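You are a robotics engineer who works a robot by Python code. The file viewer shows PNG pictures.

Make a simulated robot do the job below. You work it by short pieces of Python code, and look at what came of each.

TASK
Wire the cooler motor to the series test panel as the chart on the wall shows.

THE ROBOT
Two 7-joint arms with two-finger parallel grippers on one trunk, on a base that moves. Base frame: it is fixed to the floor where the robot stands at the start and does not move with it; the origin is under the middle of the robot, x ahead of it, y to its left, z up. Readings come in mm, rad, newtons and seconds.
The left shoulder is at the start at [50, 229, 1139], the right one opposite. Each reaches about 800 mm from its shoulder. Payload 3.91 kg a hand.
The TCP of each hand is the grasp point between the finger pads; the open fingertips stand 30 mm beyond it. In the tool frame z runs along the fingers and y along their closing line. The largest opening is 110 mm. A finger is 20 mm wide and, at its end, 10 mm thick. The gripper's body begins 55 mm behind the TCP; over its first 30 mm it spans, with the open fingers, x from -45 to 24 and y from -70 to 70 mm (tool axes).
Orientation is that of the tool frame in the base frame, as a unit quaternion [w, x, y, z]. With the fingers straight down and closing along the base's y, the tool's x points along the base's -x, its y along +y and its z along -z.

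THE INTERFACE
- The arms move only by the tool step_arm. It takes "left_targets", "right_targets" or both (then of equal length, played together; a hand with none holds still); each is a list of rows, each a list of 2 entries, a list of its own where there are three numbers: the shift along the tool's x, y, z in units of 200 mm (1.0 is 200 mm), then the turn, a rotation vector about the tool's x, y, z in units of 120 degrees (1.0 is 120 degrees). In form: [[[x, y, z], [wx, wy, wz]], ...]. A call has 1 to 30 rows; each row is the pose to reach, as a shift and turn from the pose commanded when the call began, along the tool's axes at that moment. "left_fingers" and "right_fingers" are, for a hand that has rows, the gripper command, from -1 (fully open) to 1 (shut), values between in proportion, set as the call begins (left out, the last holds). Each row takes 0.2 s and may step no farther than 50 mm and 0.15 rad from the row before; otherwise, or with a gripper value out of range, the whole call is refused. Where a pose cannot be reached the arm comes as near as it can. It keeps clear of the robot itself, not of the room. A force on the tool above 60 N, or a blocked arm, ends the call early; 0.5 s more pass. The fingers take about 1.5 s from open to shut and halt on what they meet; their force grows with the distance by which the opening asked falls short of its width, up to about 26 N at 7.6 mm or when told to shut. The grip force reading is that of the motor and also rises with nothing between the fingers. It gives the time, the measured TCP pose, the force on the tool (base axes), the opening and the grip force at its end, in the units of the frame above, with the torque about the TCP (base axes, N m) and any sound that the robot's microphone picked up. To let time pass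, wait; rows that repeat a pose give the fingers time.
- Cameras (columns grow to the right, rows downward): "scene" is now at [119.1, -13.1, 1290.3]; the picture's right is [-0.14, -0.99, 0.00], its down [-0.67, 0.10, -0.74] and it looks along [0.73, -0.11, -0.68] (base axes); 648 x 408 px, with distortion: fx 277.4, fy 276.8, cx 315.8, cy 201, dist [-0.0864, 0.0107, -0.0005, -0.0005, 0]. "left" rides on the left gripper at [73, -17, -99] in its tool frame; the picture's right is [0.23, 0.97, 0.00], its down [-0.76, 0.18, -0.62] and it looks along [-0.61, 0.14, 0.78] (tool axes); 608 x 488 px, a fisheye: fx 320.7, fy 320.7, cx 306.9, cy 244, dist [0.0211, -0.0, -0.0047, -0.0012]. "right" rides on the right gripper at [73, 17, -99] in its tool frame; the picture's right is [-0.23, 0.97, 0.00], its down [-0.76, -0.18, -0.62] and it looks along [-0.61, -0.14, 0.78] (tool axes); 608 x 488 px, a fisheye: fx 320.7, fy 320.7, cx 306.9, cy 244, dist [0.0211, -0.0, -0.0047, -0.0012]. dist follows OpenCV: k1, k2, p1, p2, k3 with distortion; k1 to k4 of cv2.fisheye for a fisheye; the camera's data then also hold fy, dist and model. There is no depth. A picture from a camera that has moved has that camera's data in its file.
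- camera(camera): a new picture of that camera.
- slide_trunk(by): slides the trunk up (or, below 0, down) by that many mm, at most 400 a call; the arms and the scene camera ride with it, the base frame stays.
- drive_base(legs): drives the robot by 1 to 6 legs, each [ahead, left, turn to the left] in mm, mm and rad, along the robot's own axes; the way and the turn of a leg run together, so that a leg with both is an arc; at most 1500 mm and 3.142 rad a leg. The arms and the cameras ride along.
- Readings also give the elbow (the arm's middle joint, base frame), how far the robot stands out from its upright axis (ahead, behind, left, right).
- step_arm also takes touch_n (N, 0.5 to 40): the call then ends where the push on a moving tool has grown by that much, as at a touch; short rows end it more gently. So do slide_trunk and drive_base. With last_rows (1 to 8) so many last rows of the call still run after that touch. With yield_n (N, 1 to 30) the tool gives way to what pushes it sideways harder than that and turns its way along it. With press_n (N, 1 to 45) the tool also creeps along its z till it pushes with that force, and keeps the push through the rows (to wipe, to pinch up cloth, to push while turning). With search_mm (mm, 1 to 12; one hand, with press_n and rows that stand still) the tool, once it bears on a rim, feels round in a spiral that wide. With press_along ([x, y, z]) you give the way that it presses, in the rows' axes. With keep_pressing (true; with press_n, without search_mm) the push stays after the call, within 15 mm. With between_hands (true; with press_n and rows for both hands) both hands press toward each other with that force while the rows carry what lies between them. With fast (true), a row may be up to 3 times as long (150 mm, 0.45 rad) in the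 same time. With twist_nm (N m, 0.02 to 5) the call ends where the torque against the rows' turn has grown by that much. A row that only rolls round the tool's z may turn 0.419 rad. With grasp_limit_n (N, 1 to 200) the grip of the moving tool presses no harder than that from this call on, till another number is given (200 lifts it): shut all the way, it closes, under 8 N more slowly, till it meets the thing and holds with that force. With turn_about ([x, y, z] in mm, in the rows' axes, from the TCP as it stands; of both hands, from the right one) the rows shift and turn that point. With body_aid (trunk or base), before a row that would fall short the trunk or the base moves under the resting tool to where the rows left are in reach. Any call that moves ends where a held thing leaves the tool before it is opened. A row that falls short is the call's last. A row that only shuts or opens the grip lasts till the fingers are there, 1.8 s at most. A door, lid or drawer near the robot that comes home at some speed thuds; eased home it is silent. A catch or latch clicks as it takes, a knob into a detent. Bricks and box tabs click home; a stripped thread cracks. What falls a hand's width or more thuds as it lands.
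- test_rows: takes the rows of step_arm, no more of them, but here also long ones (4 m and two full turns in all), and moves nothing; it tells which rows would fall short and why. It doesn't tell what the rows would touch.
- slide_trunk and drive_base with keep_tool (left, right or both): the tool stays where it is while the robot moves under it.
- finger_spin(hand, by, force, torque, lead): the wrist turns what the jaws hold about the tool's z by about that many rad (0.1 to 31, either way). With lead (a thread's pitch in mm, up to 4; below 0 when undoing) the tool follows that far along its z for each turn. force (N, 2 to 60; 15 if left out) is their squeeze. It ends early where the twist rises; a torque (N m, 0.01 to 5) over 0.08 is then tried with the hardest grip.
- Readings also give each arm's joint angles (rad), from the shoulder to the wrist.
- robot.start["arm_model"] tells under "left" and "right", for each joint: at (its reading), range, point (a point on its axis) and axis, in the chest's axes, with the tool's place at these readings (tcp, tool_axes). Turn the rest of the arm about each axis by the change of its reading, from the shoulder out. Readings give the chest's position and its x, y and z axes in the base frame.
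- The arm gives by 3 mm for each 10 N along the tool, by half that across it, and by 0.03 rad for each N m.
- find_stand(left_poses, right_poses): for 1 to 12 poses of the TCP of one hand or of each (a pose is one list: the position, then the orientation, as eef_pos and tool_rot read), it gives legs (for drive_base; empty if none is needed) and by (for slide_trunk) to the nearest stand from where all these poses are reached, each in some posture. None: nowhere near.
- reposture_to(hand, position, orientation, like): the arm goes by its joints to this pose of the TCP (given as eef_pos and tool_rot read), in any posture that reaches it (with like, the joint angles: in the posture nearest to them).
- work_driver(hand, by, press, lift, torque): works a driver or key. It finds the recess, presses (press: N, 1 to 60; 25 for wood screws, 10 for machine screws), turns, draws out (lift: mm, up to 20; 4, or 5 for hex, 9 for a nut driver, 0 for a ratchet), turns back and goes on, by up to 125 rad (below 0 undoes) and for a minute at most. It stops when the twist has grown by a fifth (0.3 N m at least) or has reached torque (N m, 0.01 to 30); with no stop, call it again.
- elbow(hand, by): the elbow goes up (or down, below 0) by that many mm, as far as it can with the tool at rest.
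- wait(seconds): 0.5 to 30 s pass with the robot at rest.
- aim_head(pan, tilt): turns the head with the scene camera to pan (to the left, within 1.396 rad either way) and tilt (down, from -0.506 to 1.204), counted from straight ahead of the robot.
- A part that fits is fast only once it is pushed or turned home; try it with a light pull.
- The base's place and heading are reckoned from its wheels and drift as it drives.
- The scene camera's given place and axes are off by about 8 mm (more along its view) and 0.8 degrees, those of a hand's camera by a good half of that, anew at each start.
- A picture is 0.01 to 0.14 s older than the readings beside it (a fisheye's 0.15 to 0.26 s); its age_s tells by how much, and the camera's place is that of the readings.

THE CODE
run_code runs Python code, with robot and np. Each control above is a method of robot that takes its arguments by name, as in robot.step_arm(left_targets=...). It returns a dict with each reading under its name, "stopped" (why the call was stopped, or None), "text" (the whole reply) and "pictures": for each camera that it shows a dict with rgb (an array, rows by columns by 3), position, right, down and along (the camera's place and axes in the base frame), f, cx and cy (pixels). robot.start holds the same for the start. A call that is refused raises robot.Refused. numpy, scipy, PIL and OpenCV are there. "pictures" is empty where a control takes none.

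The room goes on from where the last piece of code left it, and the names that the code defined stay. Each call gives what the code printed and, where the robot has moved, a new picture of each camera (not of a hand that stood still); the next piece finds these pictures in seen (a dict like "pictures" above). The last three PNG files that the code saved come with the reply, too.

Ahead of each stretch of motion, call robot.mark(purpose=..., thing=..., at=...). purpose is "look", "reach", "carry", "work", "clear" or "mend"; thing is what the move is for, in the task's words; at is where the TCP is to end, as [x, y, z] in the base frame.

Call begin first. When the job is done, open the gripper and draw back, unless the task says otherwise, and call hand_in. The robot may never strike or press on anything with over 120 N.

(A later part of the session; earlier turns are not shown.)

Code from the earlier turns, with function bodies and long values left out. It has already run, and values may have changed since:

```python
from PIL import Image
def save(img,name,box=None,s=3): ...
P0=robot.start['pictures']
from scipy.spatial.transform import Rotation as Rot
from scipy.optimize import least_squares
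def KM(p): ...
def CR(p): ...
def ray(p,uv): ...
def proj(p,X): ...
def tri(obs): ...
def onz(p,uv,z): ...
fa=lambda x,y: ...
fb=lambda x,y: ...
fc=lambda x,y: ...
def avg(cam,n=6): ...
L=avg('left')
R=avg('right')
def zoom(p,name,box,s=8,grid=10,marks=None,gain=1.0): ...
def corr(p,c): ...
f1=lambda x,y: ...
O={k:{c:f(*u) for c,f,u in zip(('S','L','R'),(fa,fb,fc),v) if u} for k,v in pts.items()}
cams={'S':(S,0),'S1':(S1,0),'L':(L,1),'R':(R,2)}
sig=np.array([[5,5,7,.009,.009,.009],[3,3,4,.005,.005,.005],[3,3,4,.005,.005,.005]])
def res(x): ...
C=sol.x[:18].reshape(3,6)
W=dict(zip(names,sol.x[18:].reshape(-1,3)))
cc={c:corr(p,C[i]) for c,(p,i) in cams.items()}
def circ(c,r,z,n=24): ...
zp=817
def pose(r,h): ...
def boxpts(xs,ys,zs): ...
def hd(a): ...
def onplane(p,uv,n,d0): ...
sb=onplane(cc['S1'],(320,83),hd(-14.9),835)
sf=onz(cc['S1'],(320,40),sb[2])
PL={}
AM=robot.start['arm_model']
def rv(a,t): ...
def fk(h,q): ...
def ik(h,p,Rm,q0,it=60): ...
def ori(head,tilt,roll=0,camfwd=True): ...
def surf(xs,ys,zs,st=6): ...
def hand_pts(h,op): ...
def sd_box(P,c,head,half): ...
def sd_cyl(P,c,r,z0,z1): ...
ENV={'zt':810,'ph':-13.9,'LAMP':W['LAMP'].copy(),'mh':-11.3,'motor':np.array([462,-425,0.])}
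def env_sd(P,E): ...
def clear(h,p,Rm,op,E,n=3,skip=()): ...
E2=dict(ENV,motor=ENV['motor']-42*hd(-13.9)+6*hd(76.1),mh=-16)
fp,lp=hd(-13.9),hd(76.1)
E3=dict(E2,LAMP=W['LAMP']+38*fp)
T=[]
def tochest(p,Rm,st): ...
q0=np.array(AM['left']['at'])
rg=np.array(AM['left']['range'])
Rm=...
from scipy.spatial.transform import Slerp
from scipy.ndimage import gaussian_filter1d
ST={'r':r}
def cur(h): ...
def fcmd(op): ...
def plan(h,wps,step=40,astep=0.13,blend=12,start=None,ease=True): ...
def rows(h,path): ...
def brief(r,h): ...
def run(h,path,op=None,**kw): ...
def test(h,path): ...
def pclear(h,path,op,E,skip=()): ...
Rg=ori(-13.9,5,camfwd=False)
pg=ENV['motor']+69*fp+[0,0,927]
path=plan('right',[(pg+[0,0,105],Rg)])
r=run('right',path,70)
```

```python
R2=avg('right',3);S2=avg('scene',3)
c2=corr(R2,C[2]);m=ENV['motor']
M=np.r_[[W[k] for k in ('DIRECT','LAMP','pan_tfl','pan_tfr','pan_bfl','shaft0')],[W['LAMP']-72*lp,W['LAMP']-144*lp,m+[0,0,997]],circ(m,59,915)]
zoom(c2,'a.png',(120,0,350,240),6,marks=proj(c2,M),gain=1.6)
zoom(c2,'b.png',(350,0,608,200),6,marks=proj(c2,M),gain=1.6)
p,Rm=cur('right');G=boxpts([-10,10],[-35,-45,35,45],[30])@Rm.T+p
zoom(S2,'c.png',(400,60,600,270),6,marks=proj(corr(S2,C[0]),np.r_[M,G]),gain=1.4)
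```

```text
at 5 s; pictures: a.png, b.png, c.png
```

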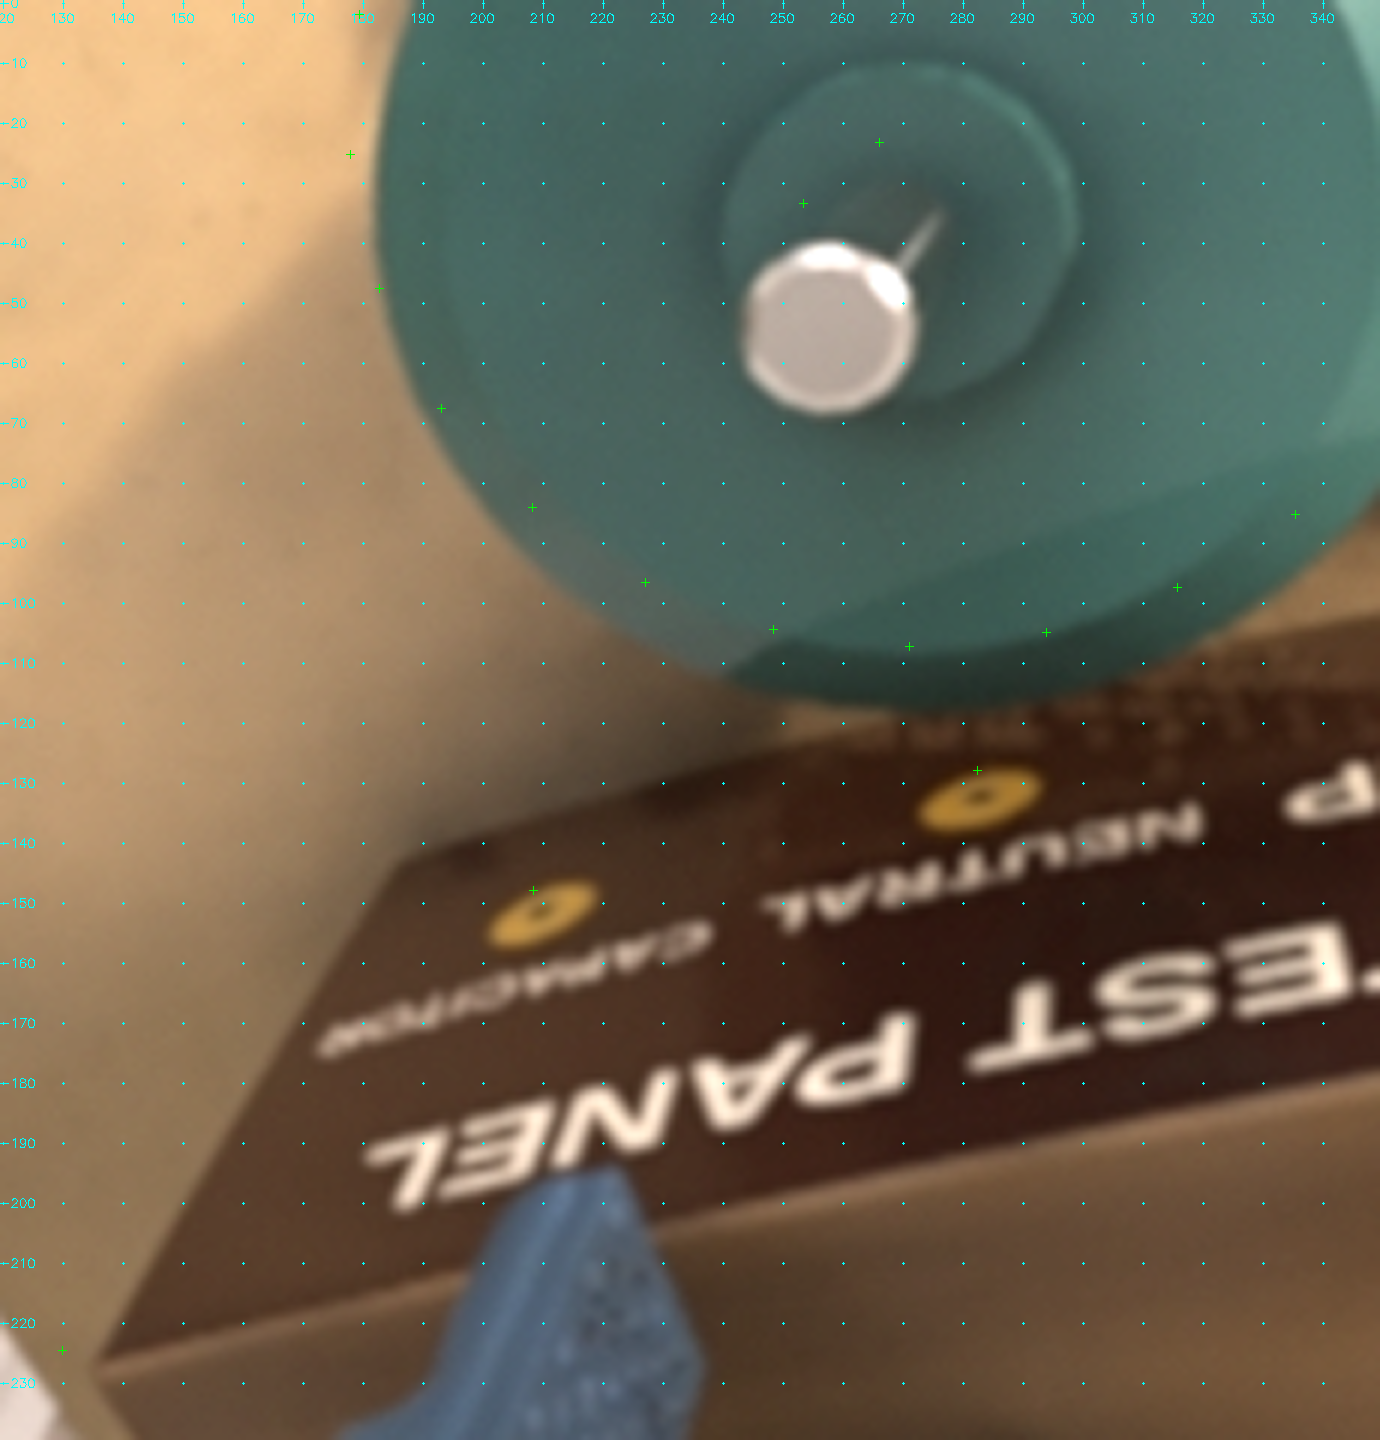

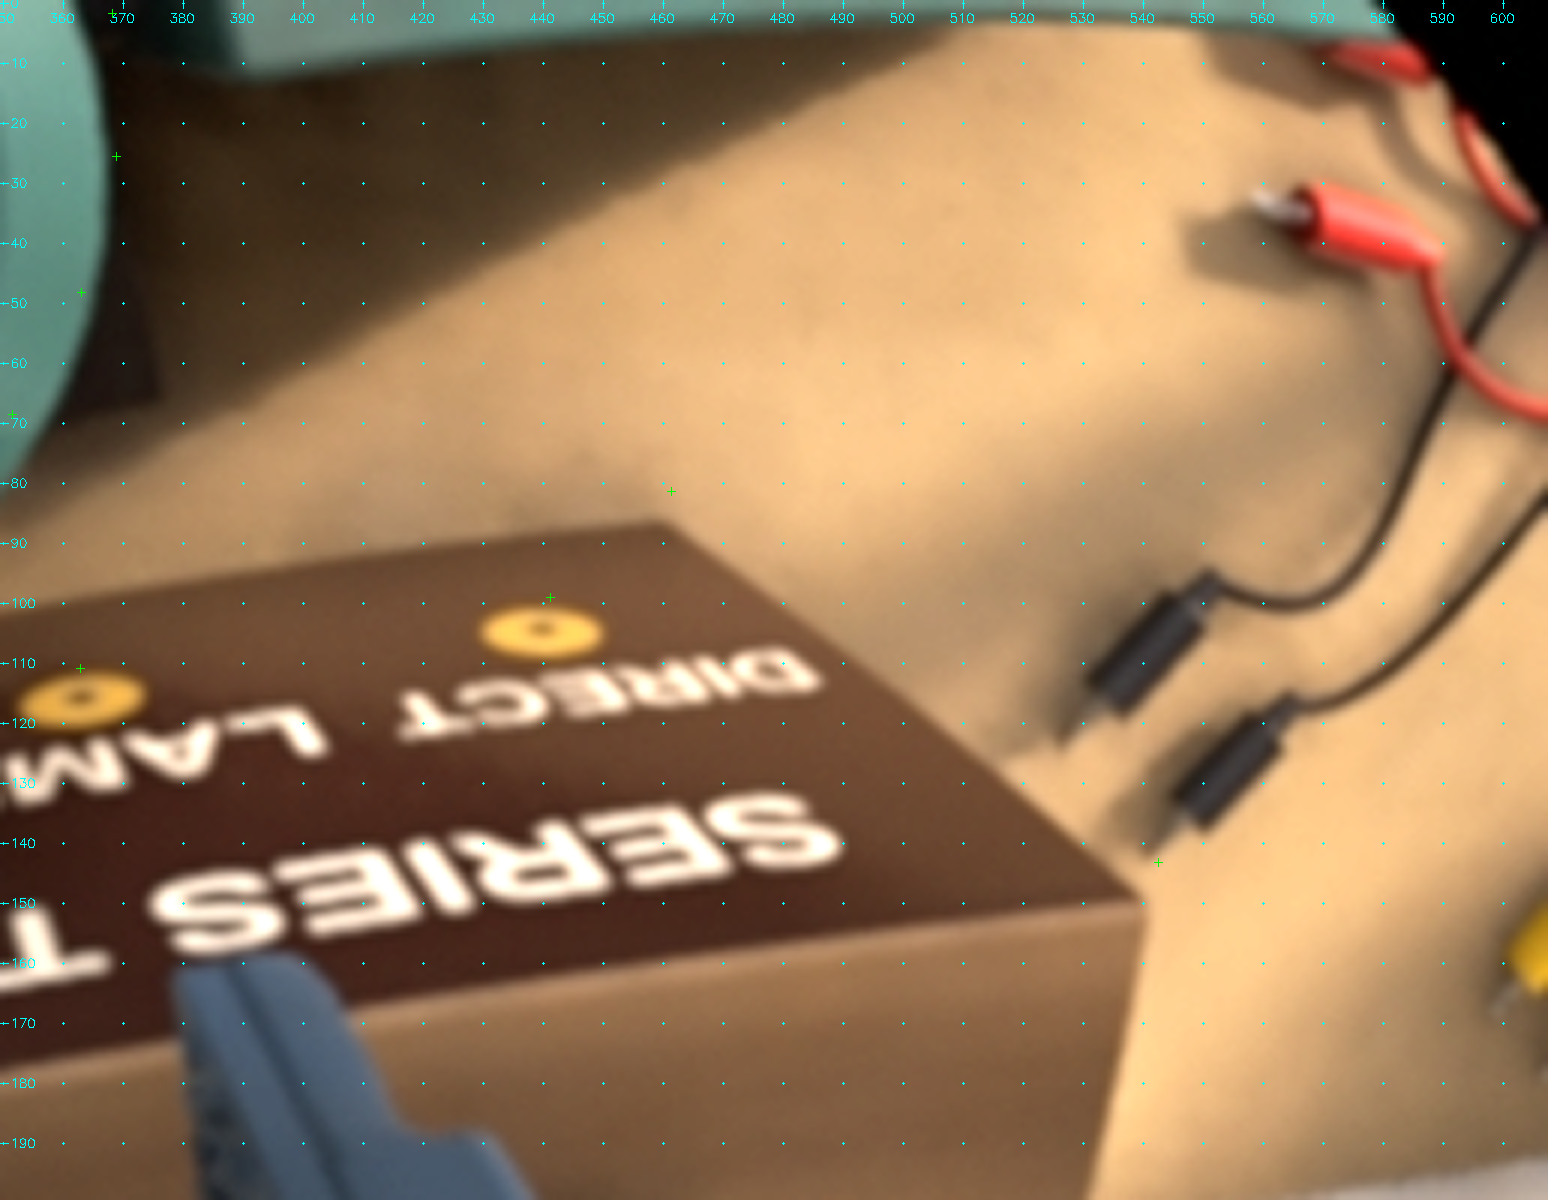

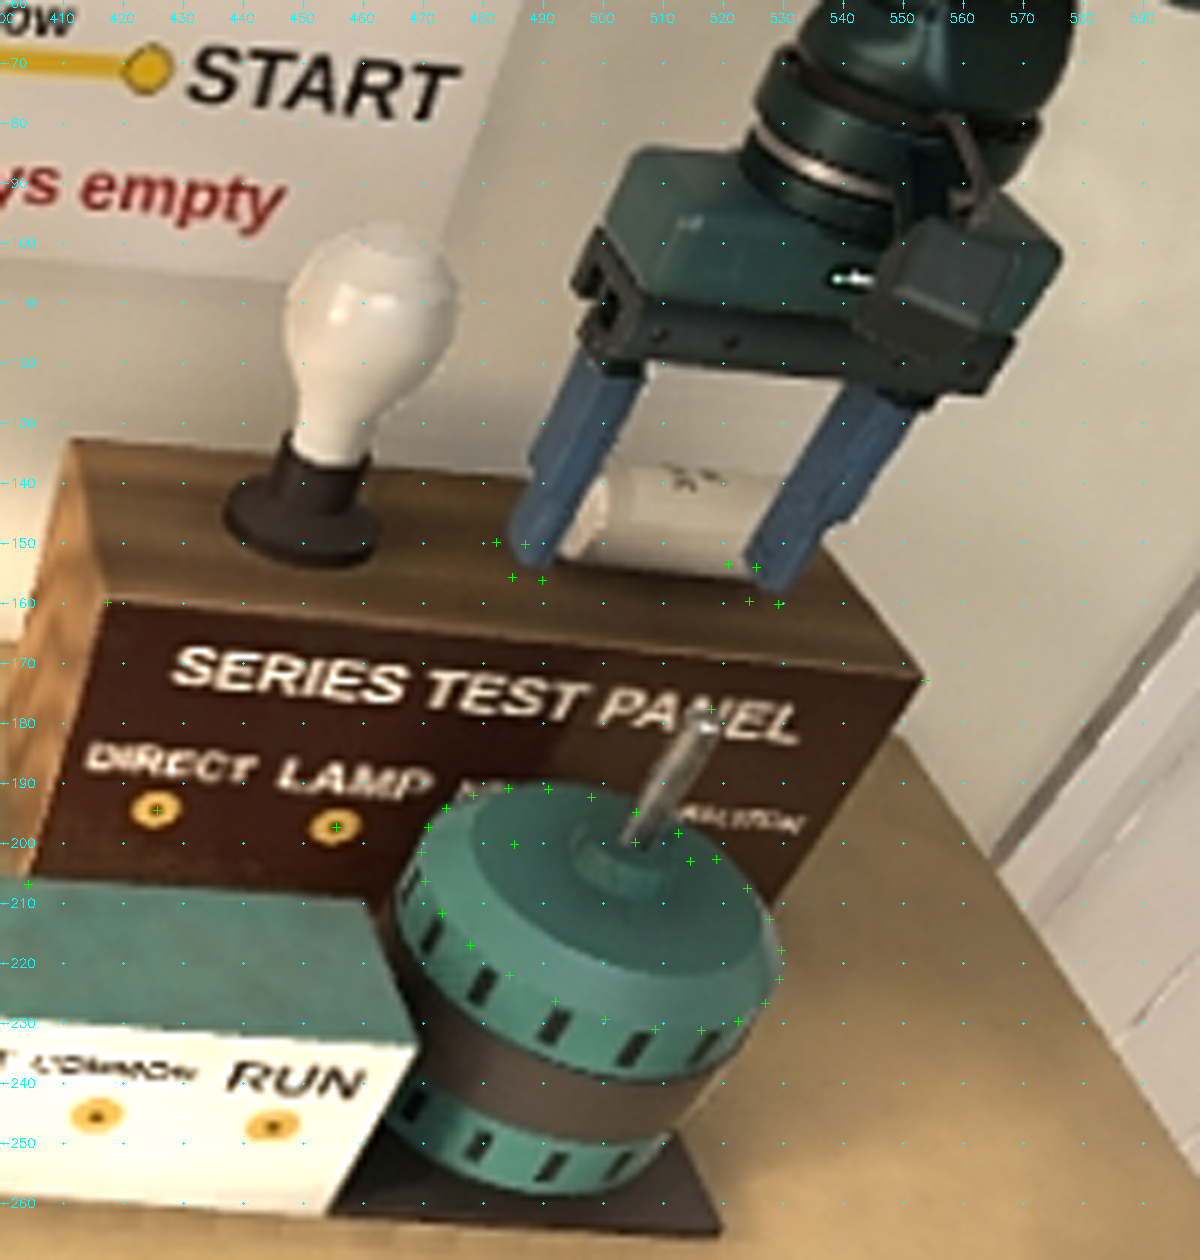

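```python
cams['R2']=(R2,2);cams['S2']=(S2,0)
def zp_(box,s): return lambda x,y:(box[0]+(x+.5)/s-.5,box[1]+(y+.5)/s-.5)
za,zb,zc=zp_((120,0),6),zp_((350,0),6),zp_((400,60),6)
O['DIRECT']['R2']=zb(542,632);O['LAMP']['R2']=zb(81,700);O['pan_tfl']['R2']=zb(1148,898);O['pan_bfl']['R2']=zb(663,519);O['pan_tfr']['R2']=za(93,1368)
O['shaft0']['R2']=za(897,237);O['shaft1']={'R2':za(828,333),'S2':zc(705,720),'S':(501.3,175.3)}
O['blk1']['R2']=zb(1146,654);O['blk2']['R2']=zb(1228,772);O['red2']['R2']=zb(1355,223);O['box_tbr']['R2']=zb(240,85)
O['DIRECT']['S2']=zc(156,809);O['LAMP']['S2']=zc(336,826);O['RUN']['S2']=zc(273,1126);O['COMMON']['S2']=zc(96,1116)
names=[k for k in O if k!='tab_fl']
X0=np.array([tri([(cams[c][0],u) for c,u in O[k].items()])[0] for k in names])
known=[]
p,Rm=cur('right');known+=[('S2',p+Rm@[0,40,29],zc(531,547)),('S2',p+Rm@[0,-40,29],zc(769,571))]
p,Rm=pose(robot.start,'left');known+=[('S1',p+Rm@[0,-60,29],(244,300.5))]
def res2(x):
    C=x[:18].reshape(3,6)
    return np.r_[res(x),np.concatenate([(proj(corr(cams[c][0],C[cams[c][1]]),X)-u)/1.0 for c,X,u in known])]
sol=least_squares(res2,np.r_[np.zeros(18),X0.ravel()],loss='soft_l1',x_scale='jac')
C=sol.x[:18].reshape(3,6);print(np.c_[C[:,:3],np.degrees(C[:,3:])],sol.cost,sol.fun[-6:])
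W=dict(zip(names,sol.x[18:].reshape(-1,3)))
cc={c:corr(p,C[i]) for c,(p,i) in cams.items()}
for k in names: print(k,W[k],[np.round(proj(cc[c],W[k])-u,1).tolist() for c,u in O[k].items()])
zs=W['LAMP'][2];print(onz(cc['R2'],za(981,799),zs),onz(cc['R2'],za(543,914),zs))
zt=W['pan_bfl'][2]
for n,u in {'fl':(127,245),'fr':(609,288),'bl':(197,154),'br':(533.5,178)}.items(): x=onz(cc['S'],u,zt);print(n,x,x@hd(-14.9))
print([np.linalg.norm((onz(cc['R2'],u,zt+105)-W['shaft1'])[:2]) for u in [(275,118),(182,35),(210,96),(367.5,30)]])
```

```text
[[ 8.53  4.88 -8.79  0.71 -0.51 -0.06]
 [ 2.69  0.05  7.02  0.04  0.18 -0.33]
 [-0.1   0.91  7.3  -0.42  0.29 -0.18]] 38.29247230953205 [ 0.39  0.9  -0.2   0.83 -1.29 -0.38]
START [ 456.43 -192.35  843.23] [[0.3, 0.2], [-0.0, 0.1], [0.2, 0.0]]
COMMON [ 444.67 -251.98  843.22] [[0.1, -0.1], [0.2, 0.1], [0.0, -0.2], [0.2, -0.2]]
RUN [ 432.87 -311.33  843.23] [[0.1, 0.1], [-0.2, 0.2], [0.1, -0.0], [-0.0, 0.1]]
DIRECT [ 596.61 -332.9   845.04] [[-0.1, -0.2], [-0.0, 0.1], [0.1, 0.0], [0.0, 0.1], [-0.1, -0.0], [0.1, -0.0]]
LAMP [ 578.94 -404.64  844.99] [[-0.1, 0.0], [-0.2, 0.0], [-0.0, -0.3], [0.1, 0.0], [0.0, 0.1], [-0.1, 0.0]]
box_tfl [ 462.87 -158.83  888.31] [[0.2, 0.0], [0.6, 0.1], [0.1, 0.2]]
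box_tfr [ 426.89 -344.39  888.08] [[0.2, -0.5], [0.0, -0.3], [0.1, 0.0]]
box_tbl [ 530.47 -171.71  888.24] [[-0.1, 0.3], [-0.1, -0.0], [0.1, 0.2]]
box_tbr [ 495.02 -357.81  888.29] [[-0.4, -0.2], [-0.1, 0.1], [0.4, -0.0], [-0.2, -0.1]]
box_bfl [ 463.11 -158.53  795.36] [[0.2, 0.2], [-0.3, 0.0], [0.1, -0.1]]
box_bfr [ 426.82 -344.42  795.25] [[-0.9, -0.1], [0.0, -0.2], [-0.2, 0.2]]
pan_tfl [ 606.95 -289.96  944.2 ] [[0.2, -0.1], [-0.1, -0.2], [1.2, 0.5], [0.0, -0.3], [-0.5, 0.0]]
pan_tbl [ 728.97 -321.13  944.18] [[-0.2, -0.3], [0.0, -0.2], [0.1, -0.1]]
pan_bfl [ 607.25 -290.87  796.77] [[-0.0, 0.2], [0.3, -0.6], [0.2, -0.1], [0.2, -0.3]]
red1 [ 552.04 -107.41  801.53] [[-0.1, -0.1], [-0.1, 0.0], [0.0, -0.1]]
red2 [ 588.3  -121.42  801.35] [[0.5, 0.1], [-0.2, -0.6], [0.9, 0.2]]
blk1 [ 666.1  -191.26  801.47] [[-0.1, -0.0], [-0.2, 0.5], [0.1, -0.2]]
blk2 [ 700.73 -171.11  801.68] [[-0.4, 0.2], [-0.1, 0.3], [-0.1, -0.1]]
yel1 [783.12 -58.25 801.65] [[-0.5, 0.0], [0.1, 0.0], [-1.0, -0.1]]
yel2 [812.47 -33.74 801.65] [[-0.1, -0.1], [0.4, -0.2], [-0.7, 0.1]]
plate_fr [ 397.42 -487.    802.53] [[0.0, -0.1], [-0.1, -0.1], [0.1, 0.1]]
pan_tfr [ 532.92 -591.47  944.33] [[0.2, 0.2], [0.2, 0.1], [-0.1, 0.3], [0.2, -0.1]]
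shaft0 [ 473.71 -434.08  927.9 ] [[-0.1, 0.5], [-0.2, 0.7], [-0.9, -0.0], [-0.1, -0.1]]
shaft1 [ 473.68 -434.35  981.  ] [[0.0, 0.0], [-0.0, -0.2], [0.1, 0.2]]
[ 560.99 -477.17  844.99] [ 543.35 -548.93  844.99]
fl [563.84 370.5  796.77] 449.61780307230913
fr [ 288.19 -676.16  796.77] 452.3626641341778
bl [948.41 271.98 796.77] 846.5892318270988
br [ 663.92 -779.54  796.77] 842.037461311264
[np.float64(60.314329243362955), np.float64(59.801938452721515), np.float64(61.08519783695782), np.float64(61.01542868045661)]
at 5 s; pictures: none, as the robot has not moved
```

```python
for rr,h,p in ((robot.start,'right',R),(ST['r'],'right',R2),(robot.start,'left',L),(robot.start,'right',P0['right'])):
    t,Rm=pose(rr,h);print(h,Rm.T@(p['position']-t),np.round((Rm.T@CR(p)).T,4).tolist())
a=np.hstack([zoom(R,None,(150,190,220,260),10,gain=1.5),zoom(R,None,(410,140,480,210),10,gain=1.5)])
b=np.hstack([zoom(R2,None,(180,180,250,250),10,gain=1.5),zoom(R2,None,(365,145,435,215),10,gain=1.5)])
Image.fromarray(np.vstack([a,b])).save('a.png')
Image.fromarray(np.hstack([zoom(L,None,(130,145,200,215),10,gain=1.8),zoom(L,None,(395,195,465,265),10,gain=1.8)])).save('b.png')
Image.fromarray(np.vstack([np.hstack([zoom(p,None,(x-20,y-20,x+20,y+20),9,gain=3) for x,y in l]) for p,l in ((R,[(94,357),(158,356),(407,328),(513,305)]),(L,[(76,322),(182,349),(450,379),(518,377)]))])).save('c.png')
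```

```text
right [  74.5   17.7 -100.4] [[-0.2302, 0.9732, -0.0002], [-0.7607, -0.1801, -0.6237], [-0.6069, -0.1434, 0.7817]]
right [  72.41   18.24 -101.22] [[-0.2293, 0.9735, 0.0008], [-0.7603, -0.1785, -0.6246], [-0.6077, -0.1438, 0.781]]
left [ 72.03 -17.96 -98.16] [[0.2243, 0.9746, -0.0004], [-0.7618, 0.1751, -0.6236], [-0.6077, 0.1402, 0.7816]]
right [  74.5   17.7 -100.4] [[-0.2302, 0.9732, -0.0003], [-0.7607, -0.1801, -0.6237], [-0.607, -0.1434, 0.7817]]
at 5 s; pictures: a.png, b.png, c.png
```

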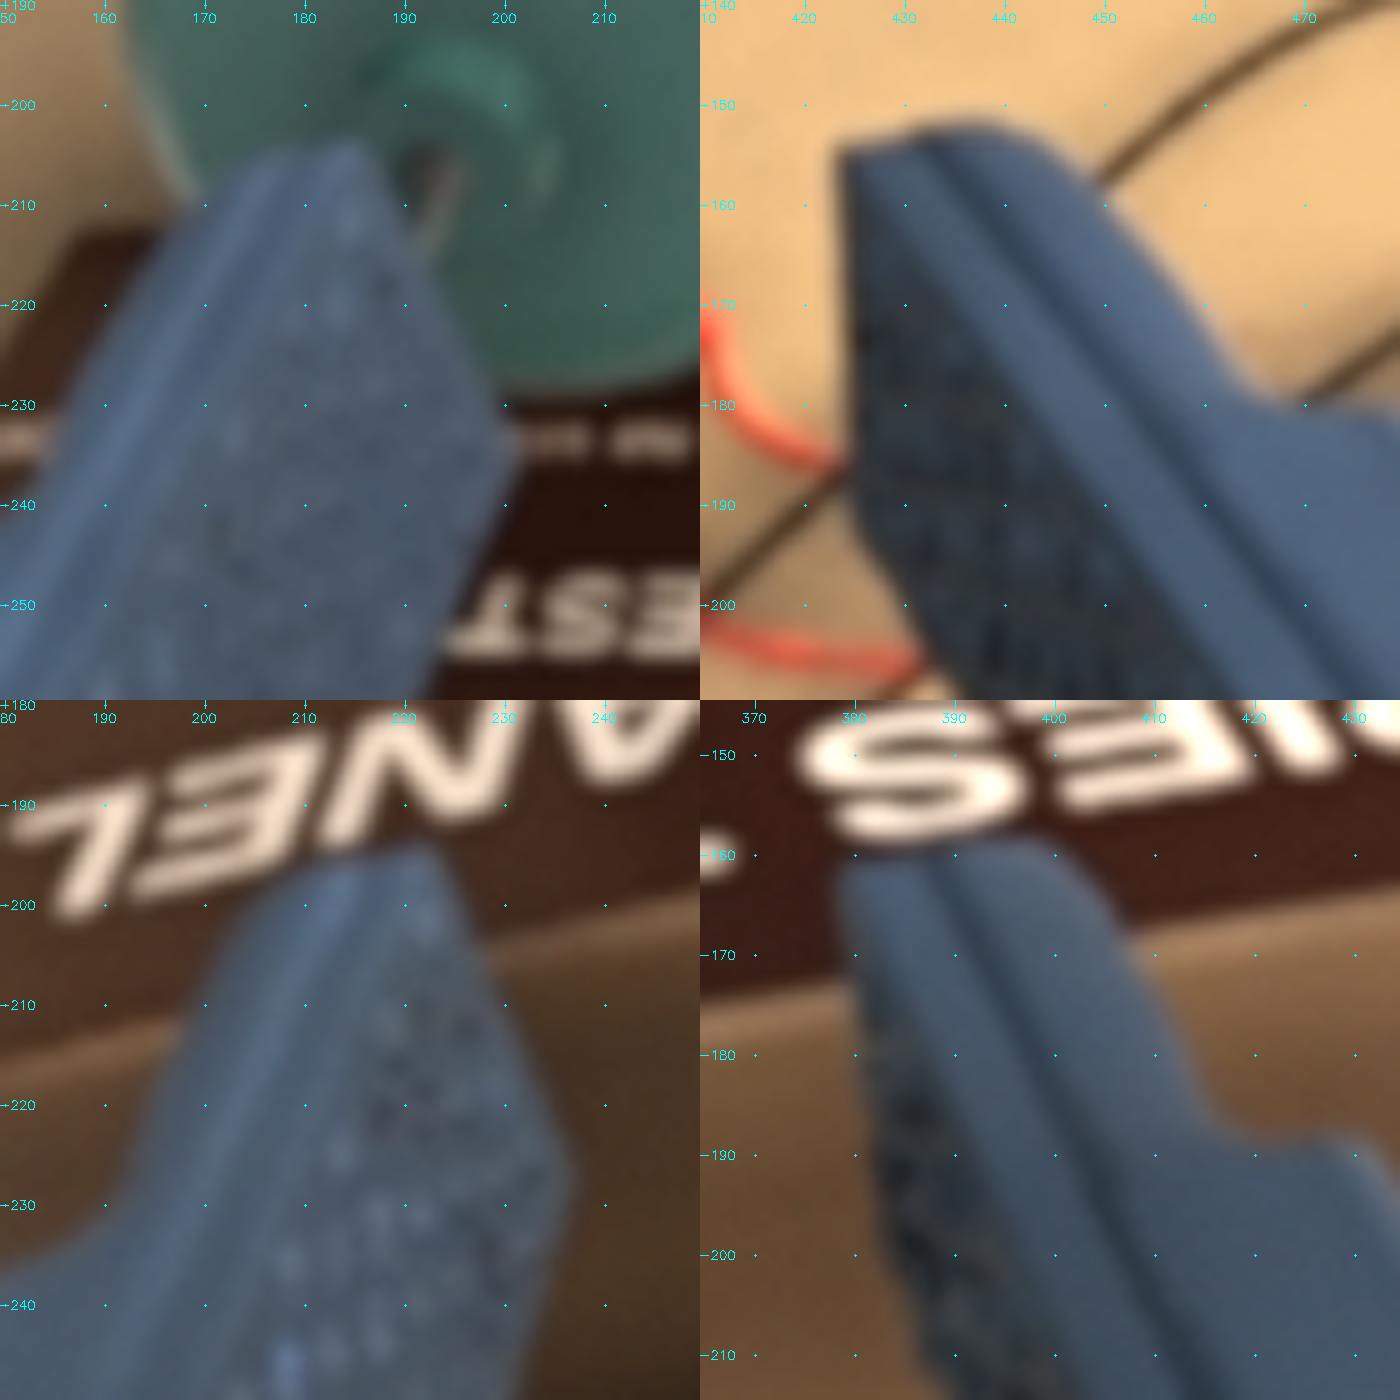

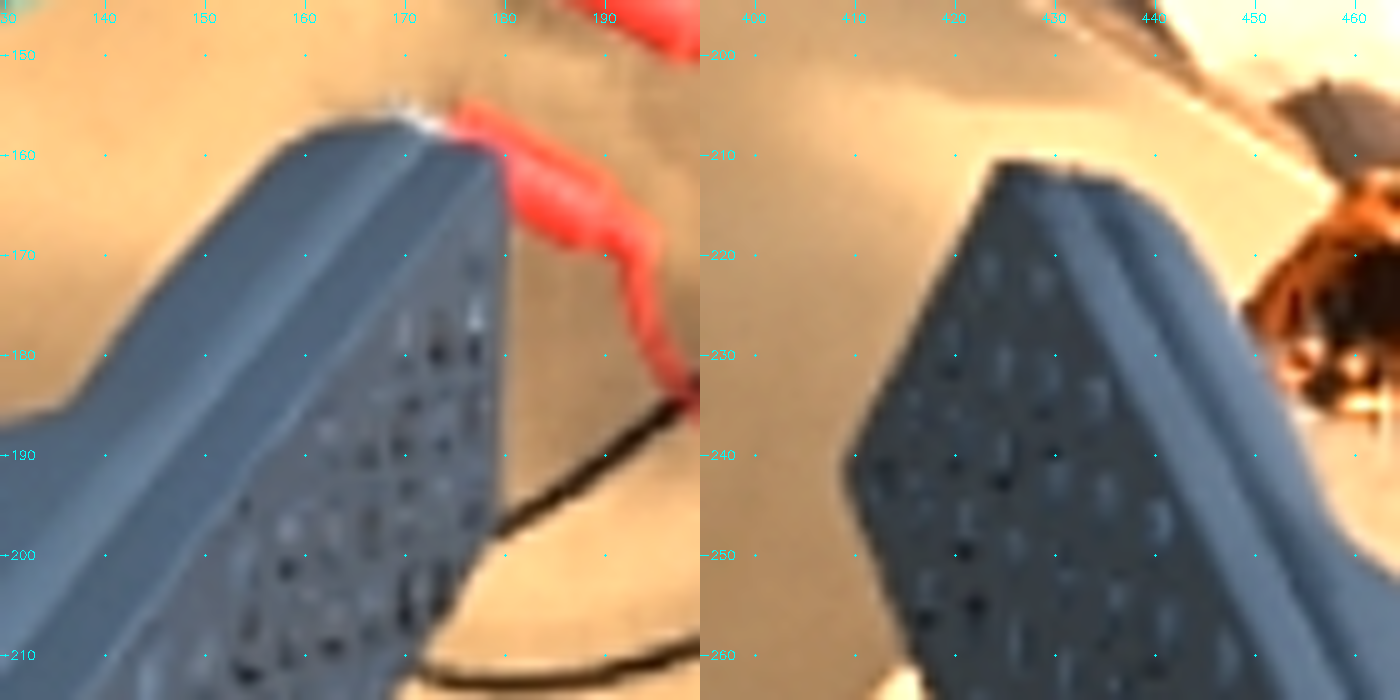

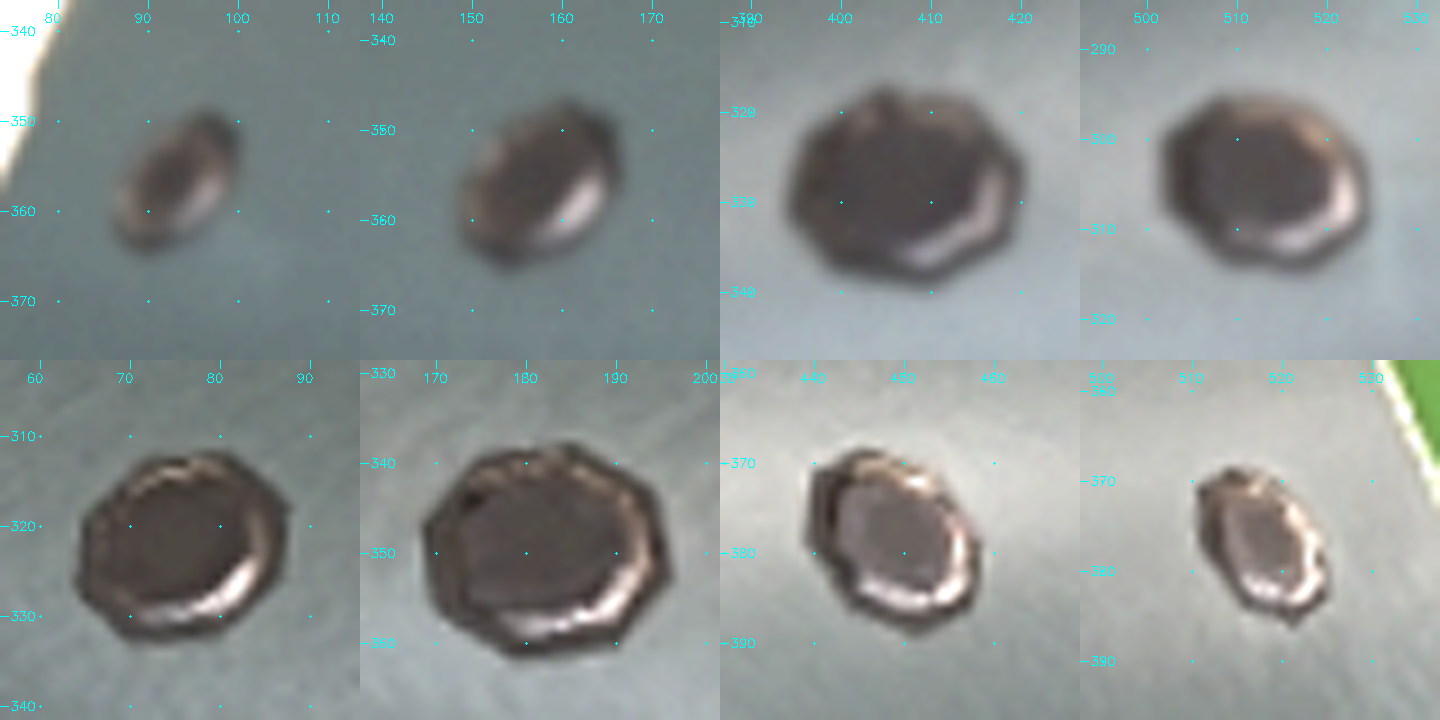

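```python
def nomcam(h):
    sg=-1 if h=='left' else 1;p=dict(L if h=='left' else R)
    al=np.array([-.6073,-.1425*sg,.7815]);al/=np.linalg.norm(al);rt=np.cross([0,0,-1.],al);rt/=np.linalg.norm(rt);dn=np.cross(al,rt)
    p.update(position=np.array([73.,17*sg,-99]),right=rt,down=dn,along=al);return p
NC={h:nomcam(h) for h in ('left','right')};print(CR(NC['left']).T)
def campose(p,h):
    U,_,Vt=np.linalg.svd(CR(p));Rm=U@Vt@CR(NC[h]).T;return p['position']-Rm@NC[h]['position'],Rm
print('cam-derived shift error',campose(R2,'right')[0]-campose(R,'right')[0]-(pg+[0,0,105]-np.array(robot.start['right_eef_pos'])))
FT=[('right',1,-55,(185.5,203)),('right',-1,-55,(202,235)),('right',1,55,(422.7,154)),('right',-1,55,(424.5,192.7)),
    ('right',1,-35,(222.7,193.3)),('right',-1,-35,(237.3,227)),('right',1,35,(377.8,160.3)),
    ('left',1,-55,(179.8,158.8)),('left',-1,-55,(179,198.3)),('left',1,55,(424.2,210.1)),('left',-1,55,(408.2,242))]
SC=[('right',-1,1,(93.2,357)),('right',-1,0,(157.6,356.2)),('right',1,0,(407.2,328.3)),('right',1,1,(513.2,305)),
    ('left',-1,1,(75.8,322.3)),('left',-1,0,(182.2,349.7)),('left',1,0,(448.8,378.7)),('left',1,1,(517.8,377.2))]
def res3(x,full=True):
    y=x[:-6];g=x[-6:];C=x[:18].reshape(3,6);hc={'left':corr(NC['left'],C[1]),'right':corr(NC['right'],C[2])}
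    r=[res2(y)] if full else [(C/sig).ravel()]
    for h,sx,yy,u in FT:r.append((proj(hc[h],[sx*g[0],yy,g[1]])-u)/.5)
    for h,sy,i,u in SC:r.append((proj(hc[h],[g[2],sy*g[3+i],g[5]])-u)/.5)
    r.append([(g[0]-10)/.5,(g[1]-30)/.5,(g[2]-24)/2])
    return np.concatenate(r)
g0=[10,30,24,25,45,-63]
s0=least_squares(lambda x:res3(x,False),np.r_[np.zeros(18),g0],x_scale='jac');Cx=s0.x[:18].reshape(3,6);print(np.c_[Cx[:,:3],np.degrees(Cx[:,3:])],s0.x[-6:],s0.cost,s0.fun[18:])
sol=least_squares(res3,np.r_[np.zeros(18),X0.ravel(),g0],loss='soft_l1',x_scale='jac')
C=sol.x[:18].reshape(3,6);print(np.c_[C[:,:3],np.degrees(C[:,3:])],sol.cost,sol.x[-6:],sol.fun[-41:])
W=dict(zip(names,sol.x[18:-6].reshape(-1,3)))
cc={c:corr(p,C[i]) for c,(p,i) in cams.items()}
for k in names: print(k,W[k],[np.round(proj(cc[c],W[k])-u,1).tolist() for c,u in O[k].items()])
```

```text
[[ 0.23  0.97  0.  ]
 [-0.76  0.18 -0.62]
 [-0.61  0.14  0.78]]
cam-derived shift error [ 1.87 -0.08 -0.25]
[[ 0.    0.    0.    0.    0.    0.  ]
 [ 1.41 -3.03  9.07  0.22  0.12 -0.13]
 [ 1.32 -0.51  5.14 -0.17  0.2  -0.13]] [  9.8   29.77  23.38  24.59  44.82 -63.19] 11.827250418921984 [-0.29 -0.29 -0.97 -0.08  0.24 -0.74 -0.4  -1.    0.96  0.08  0.83  0.72  0.64  1.41  0.77  0.01  0.43 -0.4   0.77 -0.64 -0.69  0.95 -0.39  0.08
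 -0.04  0.07  0.24  0.22 -0.58 -0.4  -0.64  0.42  0.1   0.38 -0.05 -0.4  -0.44 -0.61 -0.39 -0.47 -0.31]
[[ 6.97  4.96 -8.25  0.67 -0.39 -0.02]
 [ 1.5  -3.87  8.82 -0.18  0.11 -0.31]
 [ 1.   -1.35  4.87 -0.54  0.3  -0.17]] 59.39717554595409 [  9.83  29.59  24.15  24.53  44.71 -63.26] [-0.22 -0.52 -0.78 -0.37  0.81 -0.15 -0.18 -0.48  1.15 -0.02  1.06  0.56  1.17  1.84  0.7  -0.57  0.36 -1.04  0.71 -0.04 -1.16  1.3  -0.67 -0.51
 -0.18 -0.32  0.5   0.48 -0.5   0.2  -0.57 -0.28  0.4   0.07 -0.11  0.06 -0.86  0.09 -0.34 -0.83  0.08]
START [ 454.6  -190.99  844.87] [[0.2, 0.2], [0.2, -0.1], [0.0, 0.3]]
COMMON [ 442.87 -250.31  844.75] [[0.1, -0.1], [0.2, -0.1], [0.0, 0.0], [0.2, -0.2]]
RUN [ 431.1  -309.43  844.71] [[0.0, 0.1], [-0.4, -0.1], [0.2, 0.2], [-0.1, 0.1]]
DIRECT [ 594.06 -331.    846.71] [[-0.2, -0.2], [-0.1, 0.4], [0.1, -0.1], [0.1, 0.2], [-0.1, -0.1], [-0.0, -0.1]]
LAMP [ 576.44 -402.43  846.62] [[-0.2, -0.1], [-0.5, 0.3], [0.1, -0.4], [0.1, 0.0], [-0.1, -0.0], [-0.2, -0.1]]
box_tfl [ 460.84 -157.42  889.73] [[0.1, 0.1], [1.1, 0.0], [-0.1, 0.4]]
box_tfr [ 425.06 -342.3   889.16] [[0.2, -0.4], [-0.4, -0.5], [0.4, 0.2]]
box_tbl [ 527.89 -170.51  889.78] [[-0.0, 0.4], [0.2, 0.1], [-0.2, 0.1]]
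box_tbr [ 492.9  -355.68  889.51] [[-0.5, -0.1], [-0.4, 0.2], [0.6, -0.0], [-0.2, -0.1]]
box_bfl [ 461.02 -157.22  798.28] [[0.2, 0.1], [-0.0, -0.3], [0.0, 0.1]]
box_bfr [ 425.07 -342.38  796.61] [[-1.0, -0.0], [-0.1, -0.6], [-0.1, 0.3]]
pan_tfl [ 604.1  -288.23  945.43] [[0.2, -0.1], [-0.1, 0.4], [1.1, 0.2], [0.1, -0.1], [-0.6, -0.1]]
pan_tbl [ 724.28 -319.14  945.51] [[-0.1, -0.2], [0.1, 0.0], [0.3, 0.2]]
pan_bfl [ 604.52 -289.19  799.03] [[-0.0, 0.4], [0.2, -0.7], [0.3, -0.1], [0.2, -0.4]]
red1 [ 549.5  -106.84  803.84] [[0.0, -0.1], [0.4, 0.0], [-0.4, -0.0]]
red2 [ 585.83 -120.15  803.5 ] [[0.3, -0.0], [-0.3, -0.6], [1.3, 0.2]]
blk1 [ 663.26 -190.05  803.61] [[-0.2, -0.2], [-0.4, 0.3], [0.1, -0.2]]
blk2 [ 697.85 -169.86  803.8 ] [[-0.6, 0.0], [-0.3, 0.2], [-0.0, -0.1]]
yel1 [779.34 -59.21 803.84] [[-0.2, -0.1], [0.2, 0.1], [-2.0, -0.3]]
yel2 [808.66 -34.38 803.83] [[0.1, -0.3], [0.8, 0.0], [-1.5, -0.1]]
plate_fr [ 396.43 -486.22  801.62] [[-0.1, 0.2], [0.0, 0.1], [-0.2, -0.0]]
pan_tfr [ 530.53 -588.58  945.53] [[0.2, 0.2], [0.2, 0.0], [0.3, 0.1], [0.0, 0.0]]
shaft0 [ 471.53 -431.59  929.55] [[-0.0, 0.4], [0.1, 0.8], [-0.7, -0.1], [-0.2, -0.1]]
shaft1 [ 471.44 -431.8   982.1 ] [[0.0, 0.0], [-0.0, -0.2], [0.1, 0.2]]
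at 5 s; pictures: none, as the robot has not moved
```

```python
Cx=Cx.copy();CC={'scene':C[0].copy(),'left':(Cx[1]+C[1])/2,'right':(Cx[2]+C[2])/2}
W0={k:v.copy() for k,v in W.items()}
ENV={'zt':798,'ph':-13.8,'LAMP':W['LAMP'].copy(),'mh':-11.1,'motor':np.array([471.5,-431.7,0.])};ENV0=dict(ENV)
fp,lp=hd(-13.8),hd(76.2)
def env_sd(P,E):
    zt=E['zt'];f,l=hd(E['ph']),hd(E['ph']+90);Lp=E['LAMP']*[1,1,0];Z=lambda z:np.array([0,0,zt+z]);m=E['motor']*[1,1,0];mf,ml=hd(E['mh']),hd(E['mh']+90)
    return {'panel':sd_box(P,Lp+62*f-37*l+Z(74),E['ph'],[62,155,74]),'bulb':np.minimum(np.linalg.norm(P-(Lp+65*f+32*l+Z(233)),axis=1)-31,sd_cyl(P,Lp+65*f+32*l,28,zt+144,zt+220)),
     'cap':sd_box(P,Lp+65*f-120*l+Z(166),E['ph'],[20,45,19]),'motor':np.minimum(sd_cyl(P,m,61,zt,zt+108),sd_cyl(P,m,51,zt,zt+120)),'shaft':np.minimum(sd_cyl(P,m,6,zt,zt+185),sd_cyl(P,m,16,zt,zt+132)),
     'box':sd_box(P,m-27*mf+173*ml+Z(46),E['mh'],[35,95,46]),'table':P[:,2]-zt}
pg=ENV['motor']+70.5*fp+[0,0,907]
path=plan('right',[(pg+[0,0,75],Rg),(pg,Rg)],step=25,blend=8);pclear('right',path,70,ENV)
r=run('right',path)
if not r['stopped'] and np.linalg.norm(r['right_force'])<4:
    pe=pg-52*fp
    robot.mark(purpose="work",thing="cooler motor",at=pe.tolist())
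    path=plan('right',[(pe,Rg)],step=5,ease=False)
    r=run('right',path,touch_n=28)
```

```text
7 rows; clear [(6.3, 'fing', 'motor', 6), (11.0, 'fing', 'panel', 4), (17.5, 'cam', 'shaft', 6), (18.3, 'body', 'panel', 6), (27.4, 'body', 'bulb', 3)]
t 6.8 pos [540.6, -448.3, 908.8] F [0.1, 1.0, 0.0] T [0.0, 0.03, -0.01] op 69.9 0.0 q [-1.105, 2.295, 0.574, 1.23, 2.084, -1.033, 0.361] elbow [248.0, -455.0, 1218.4] chest [0.1, 0.3, 1138.8] stop None ["right joints allow a turn about the tool's z of: [2.793, -3.316]"]
  err [0.64 0.22 1.8 ] [-0.11 -0.3  -0.25]
t 9.3 pos [509.5, -443.3, 912.5] F [-0.1, -0.9, -0.7] T [0.02, 0.04, -0.02] op 70.2 0.9 q [-0.979, 2.211, 0.501, 1.431, 1.976, -0.988, 0.476] elbow [218.6, -470.9, 1233.0] chest [-0.1, 0.1, 1138.8] stop stopped in row 10 (right hand): the force on the tool changed by as much as was asked; the commanded pose now lies on the row's line, as far along as the tool got ["right joints allow a turn about the tool's z of: [2.793, -3.491]", "stopped in row 10 (right hand): the force on the tool changed by as much as was asked; the commanded pose now lies on the row's line, as far along as the tool got"]
  err [20.03 -7.19  5.5 ] [-0.61 -1.62 -0.37]
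at 9 s; pictures: scene, right
```

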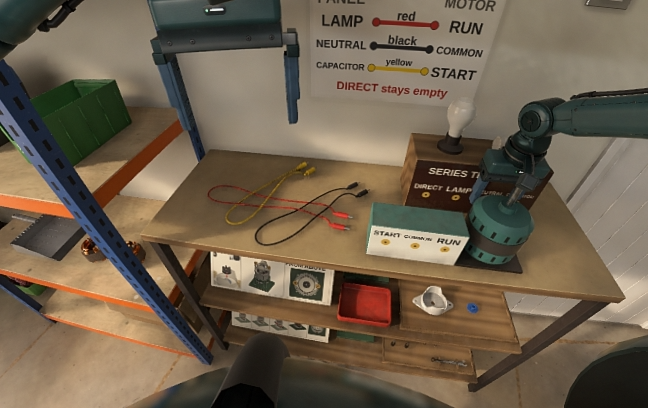

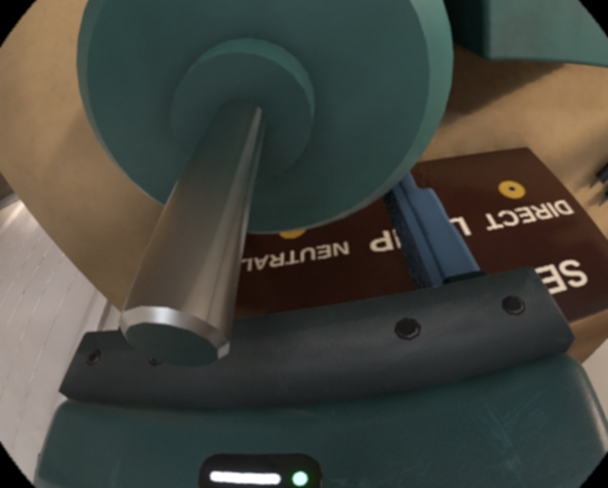

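```python
def pic(cam,n=3): return corr(avg(cam,n),CC[cam])
R3=pic('right');S3=pic('scene')
print(campose(seen['right'],'right')[0],cur('right'))
print('hub',onz(R3,(243.5,112),929.5),'top',onz(R3,(172,342),982))
zoom(S3,'a.png',(355,190,535,285),8,marks=proj(S3,[W0[k] for k in ('START','COMMON','RUN','box_tfl','box_tfr','box_bfl','plate_fr','box_tbl')]),gain=1.3)
print(proj(R3,W0['DIRECT']))
```

```text
[ 509.43 -442.34  912.9 ] (array([ 509.5, -443.3,  912.5]), array([[-0.96,  0.25,  0.11],
       [ 0.24,  0.97, -0.03],
       [-0.12, -0.  , -0.99]]))
hub [ 453.99 -428.81  929.5 ] top [ 457.64 -433.97  982.  ]
[508.28 191.3 ]
at 9 s; pictures: a.png
```

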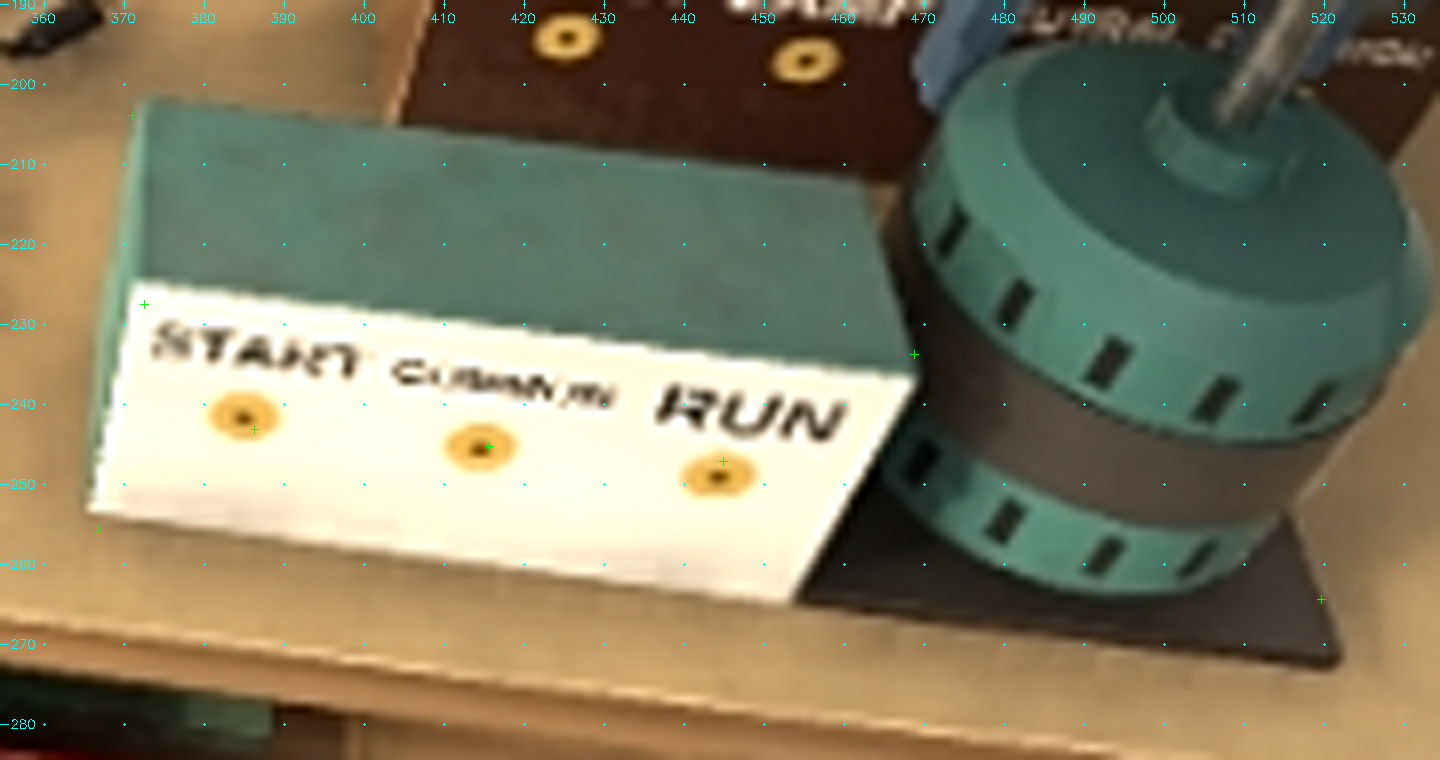

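```python
p,Rm=cur('right');pe=p-30*fp+1.5*lp;pe[2]=911
robot.mark(purpose="work",thing="cooler motor",at=pe.tolist())
path=plan('right',[(pe,Rg)],step=5,ease=False)
r=run('right',path,touch_n=40)
R3=pic('right');S3=pic('scene')
zoom(S3,'a.png',(355,170,555,295),7,marks=proj(S3,[W0[k] for k in ('START','COMMON','RUN','box_tfl','box_tfr','box_bfl','plate_fr','box_tbl')]),gain=1.3)
zoom(R3,'b.png',(60,0,560,300),3,grid=20,marks=proj(R3,np.r_[[W0['DIRECT']],circ(ENV0['motor']-43*fp,16,929.5)]),gain=1.6)
```

```text
t 11.4 pos [488.4, -440.0, 913.3] F [17.8, -16.9, 2.5] T [-0.26, -0.05, 0.19] op 74.0 15.2 q [-0.902, 2.159, 0.456, 1.538, 1.92, -0.99, 0.52] elbow [201.8, -482.8, 1236.4] chest [1.1, -0.9, 1138.2] stop None ["right joints allow a turn about the tool's z of: [2.793, -3.491]"]
  err [ 7.68 -5.31  2.3 ] [-0.5  -1.41  0.31]
at 11 s; pictures: scene, right, a.png, b.png
```

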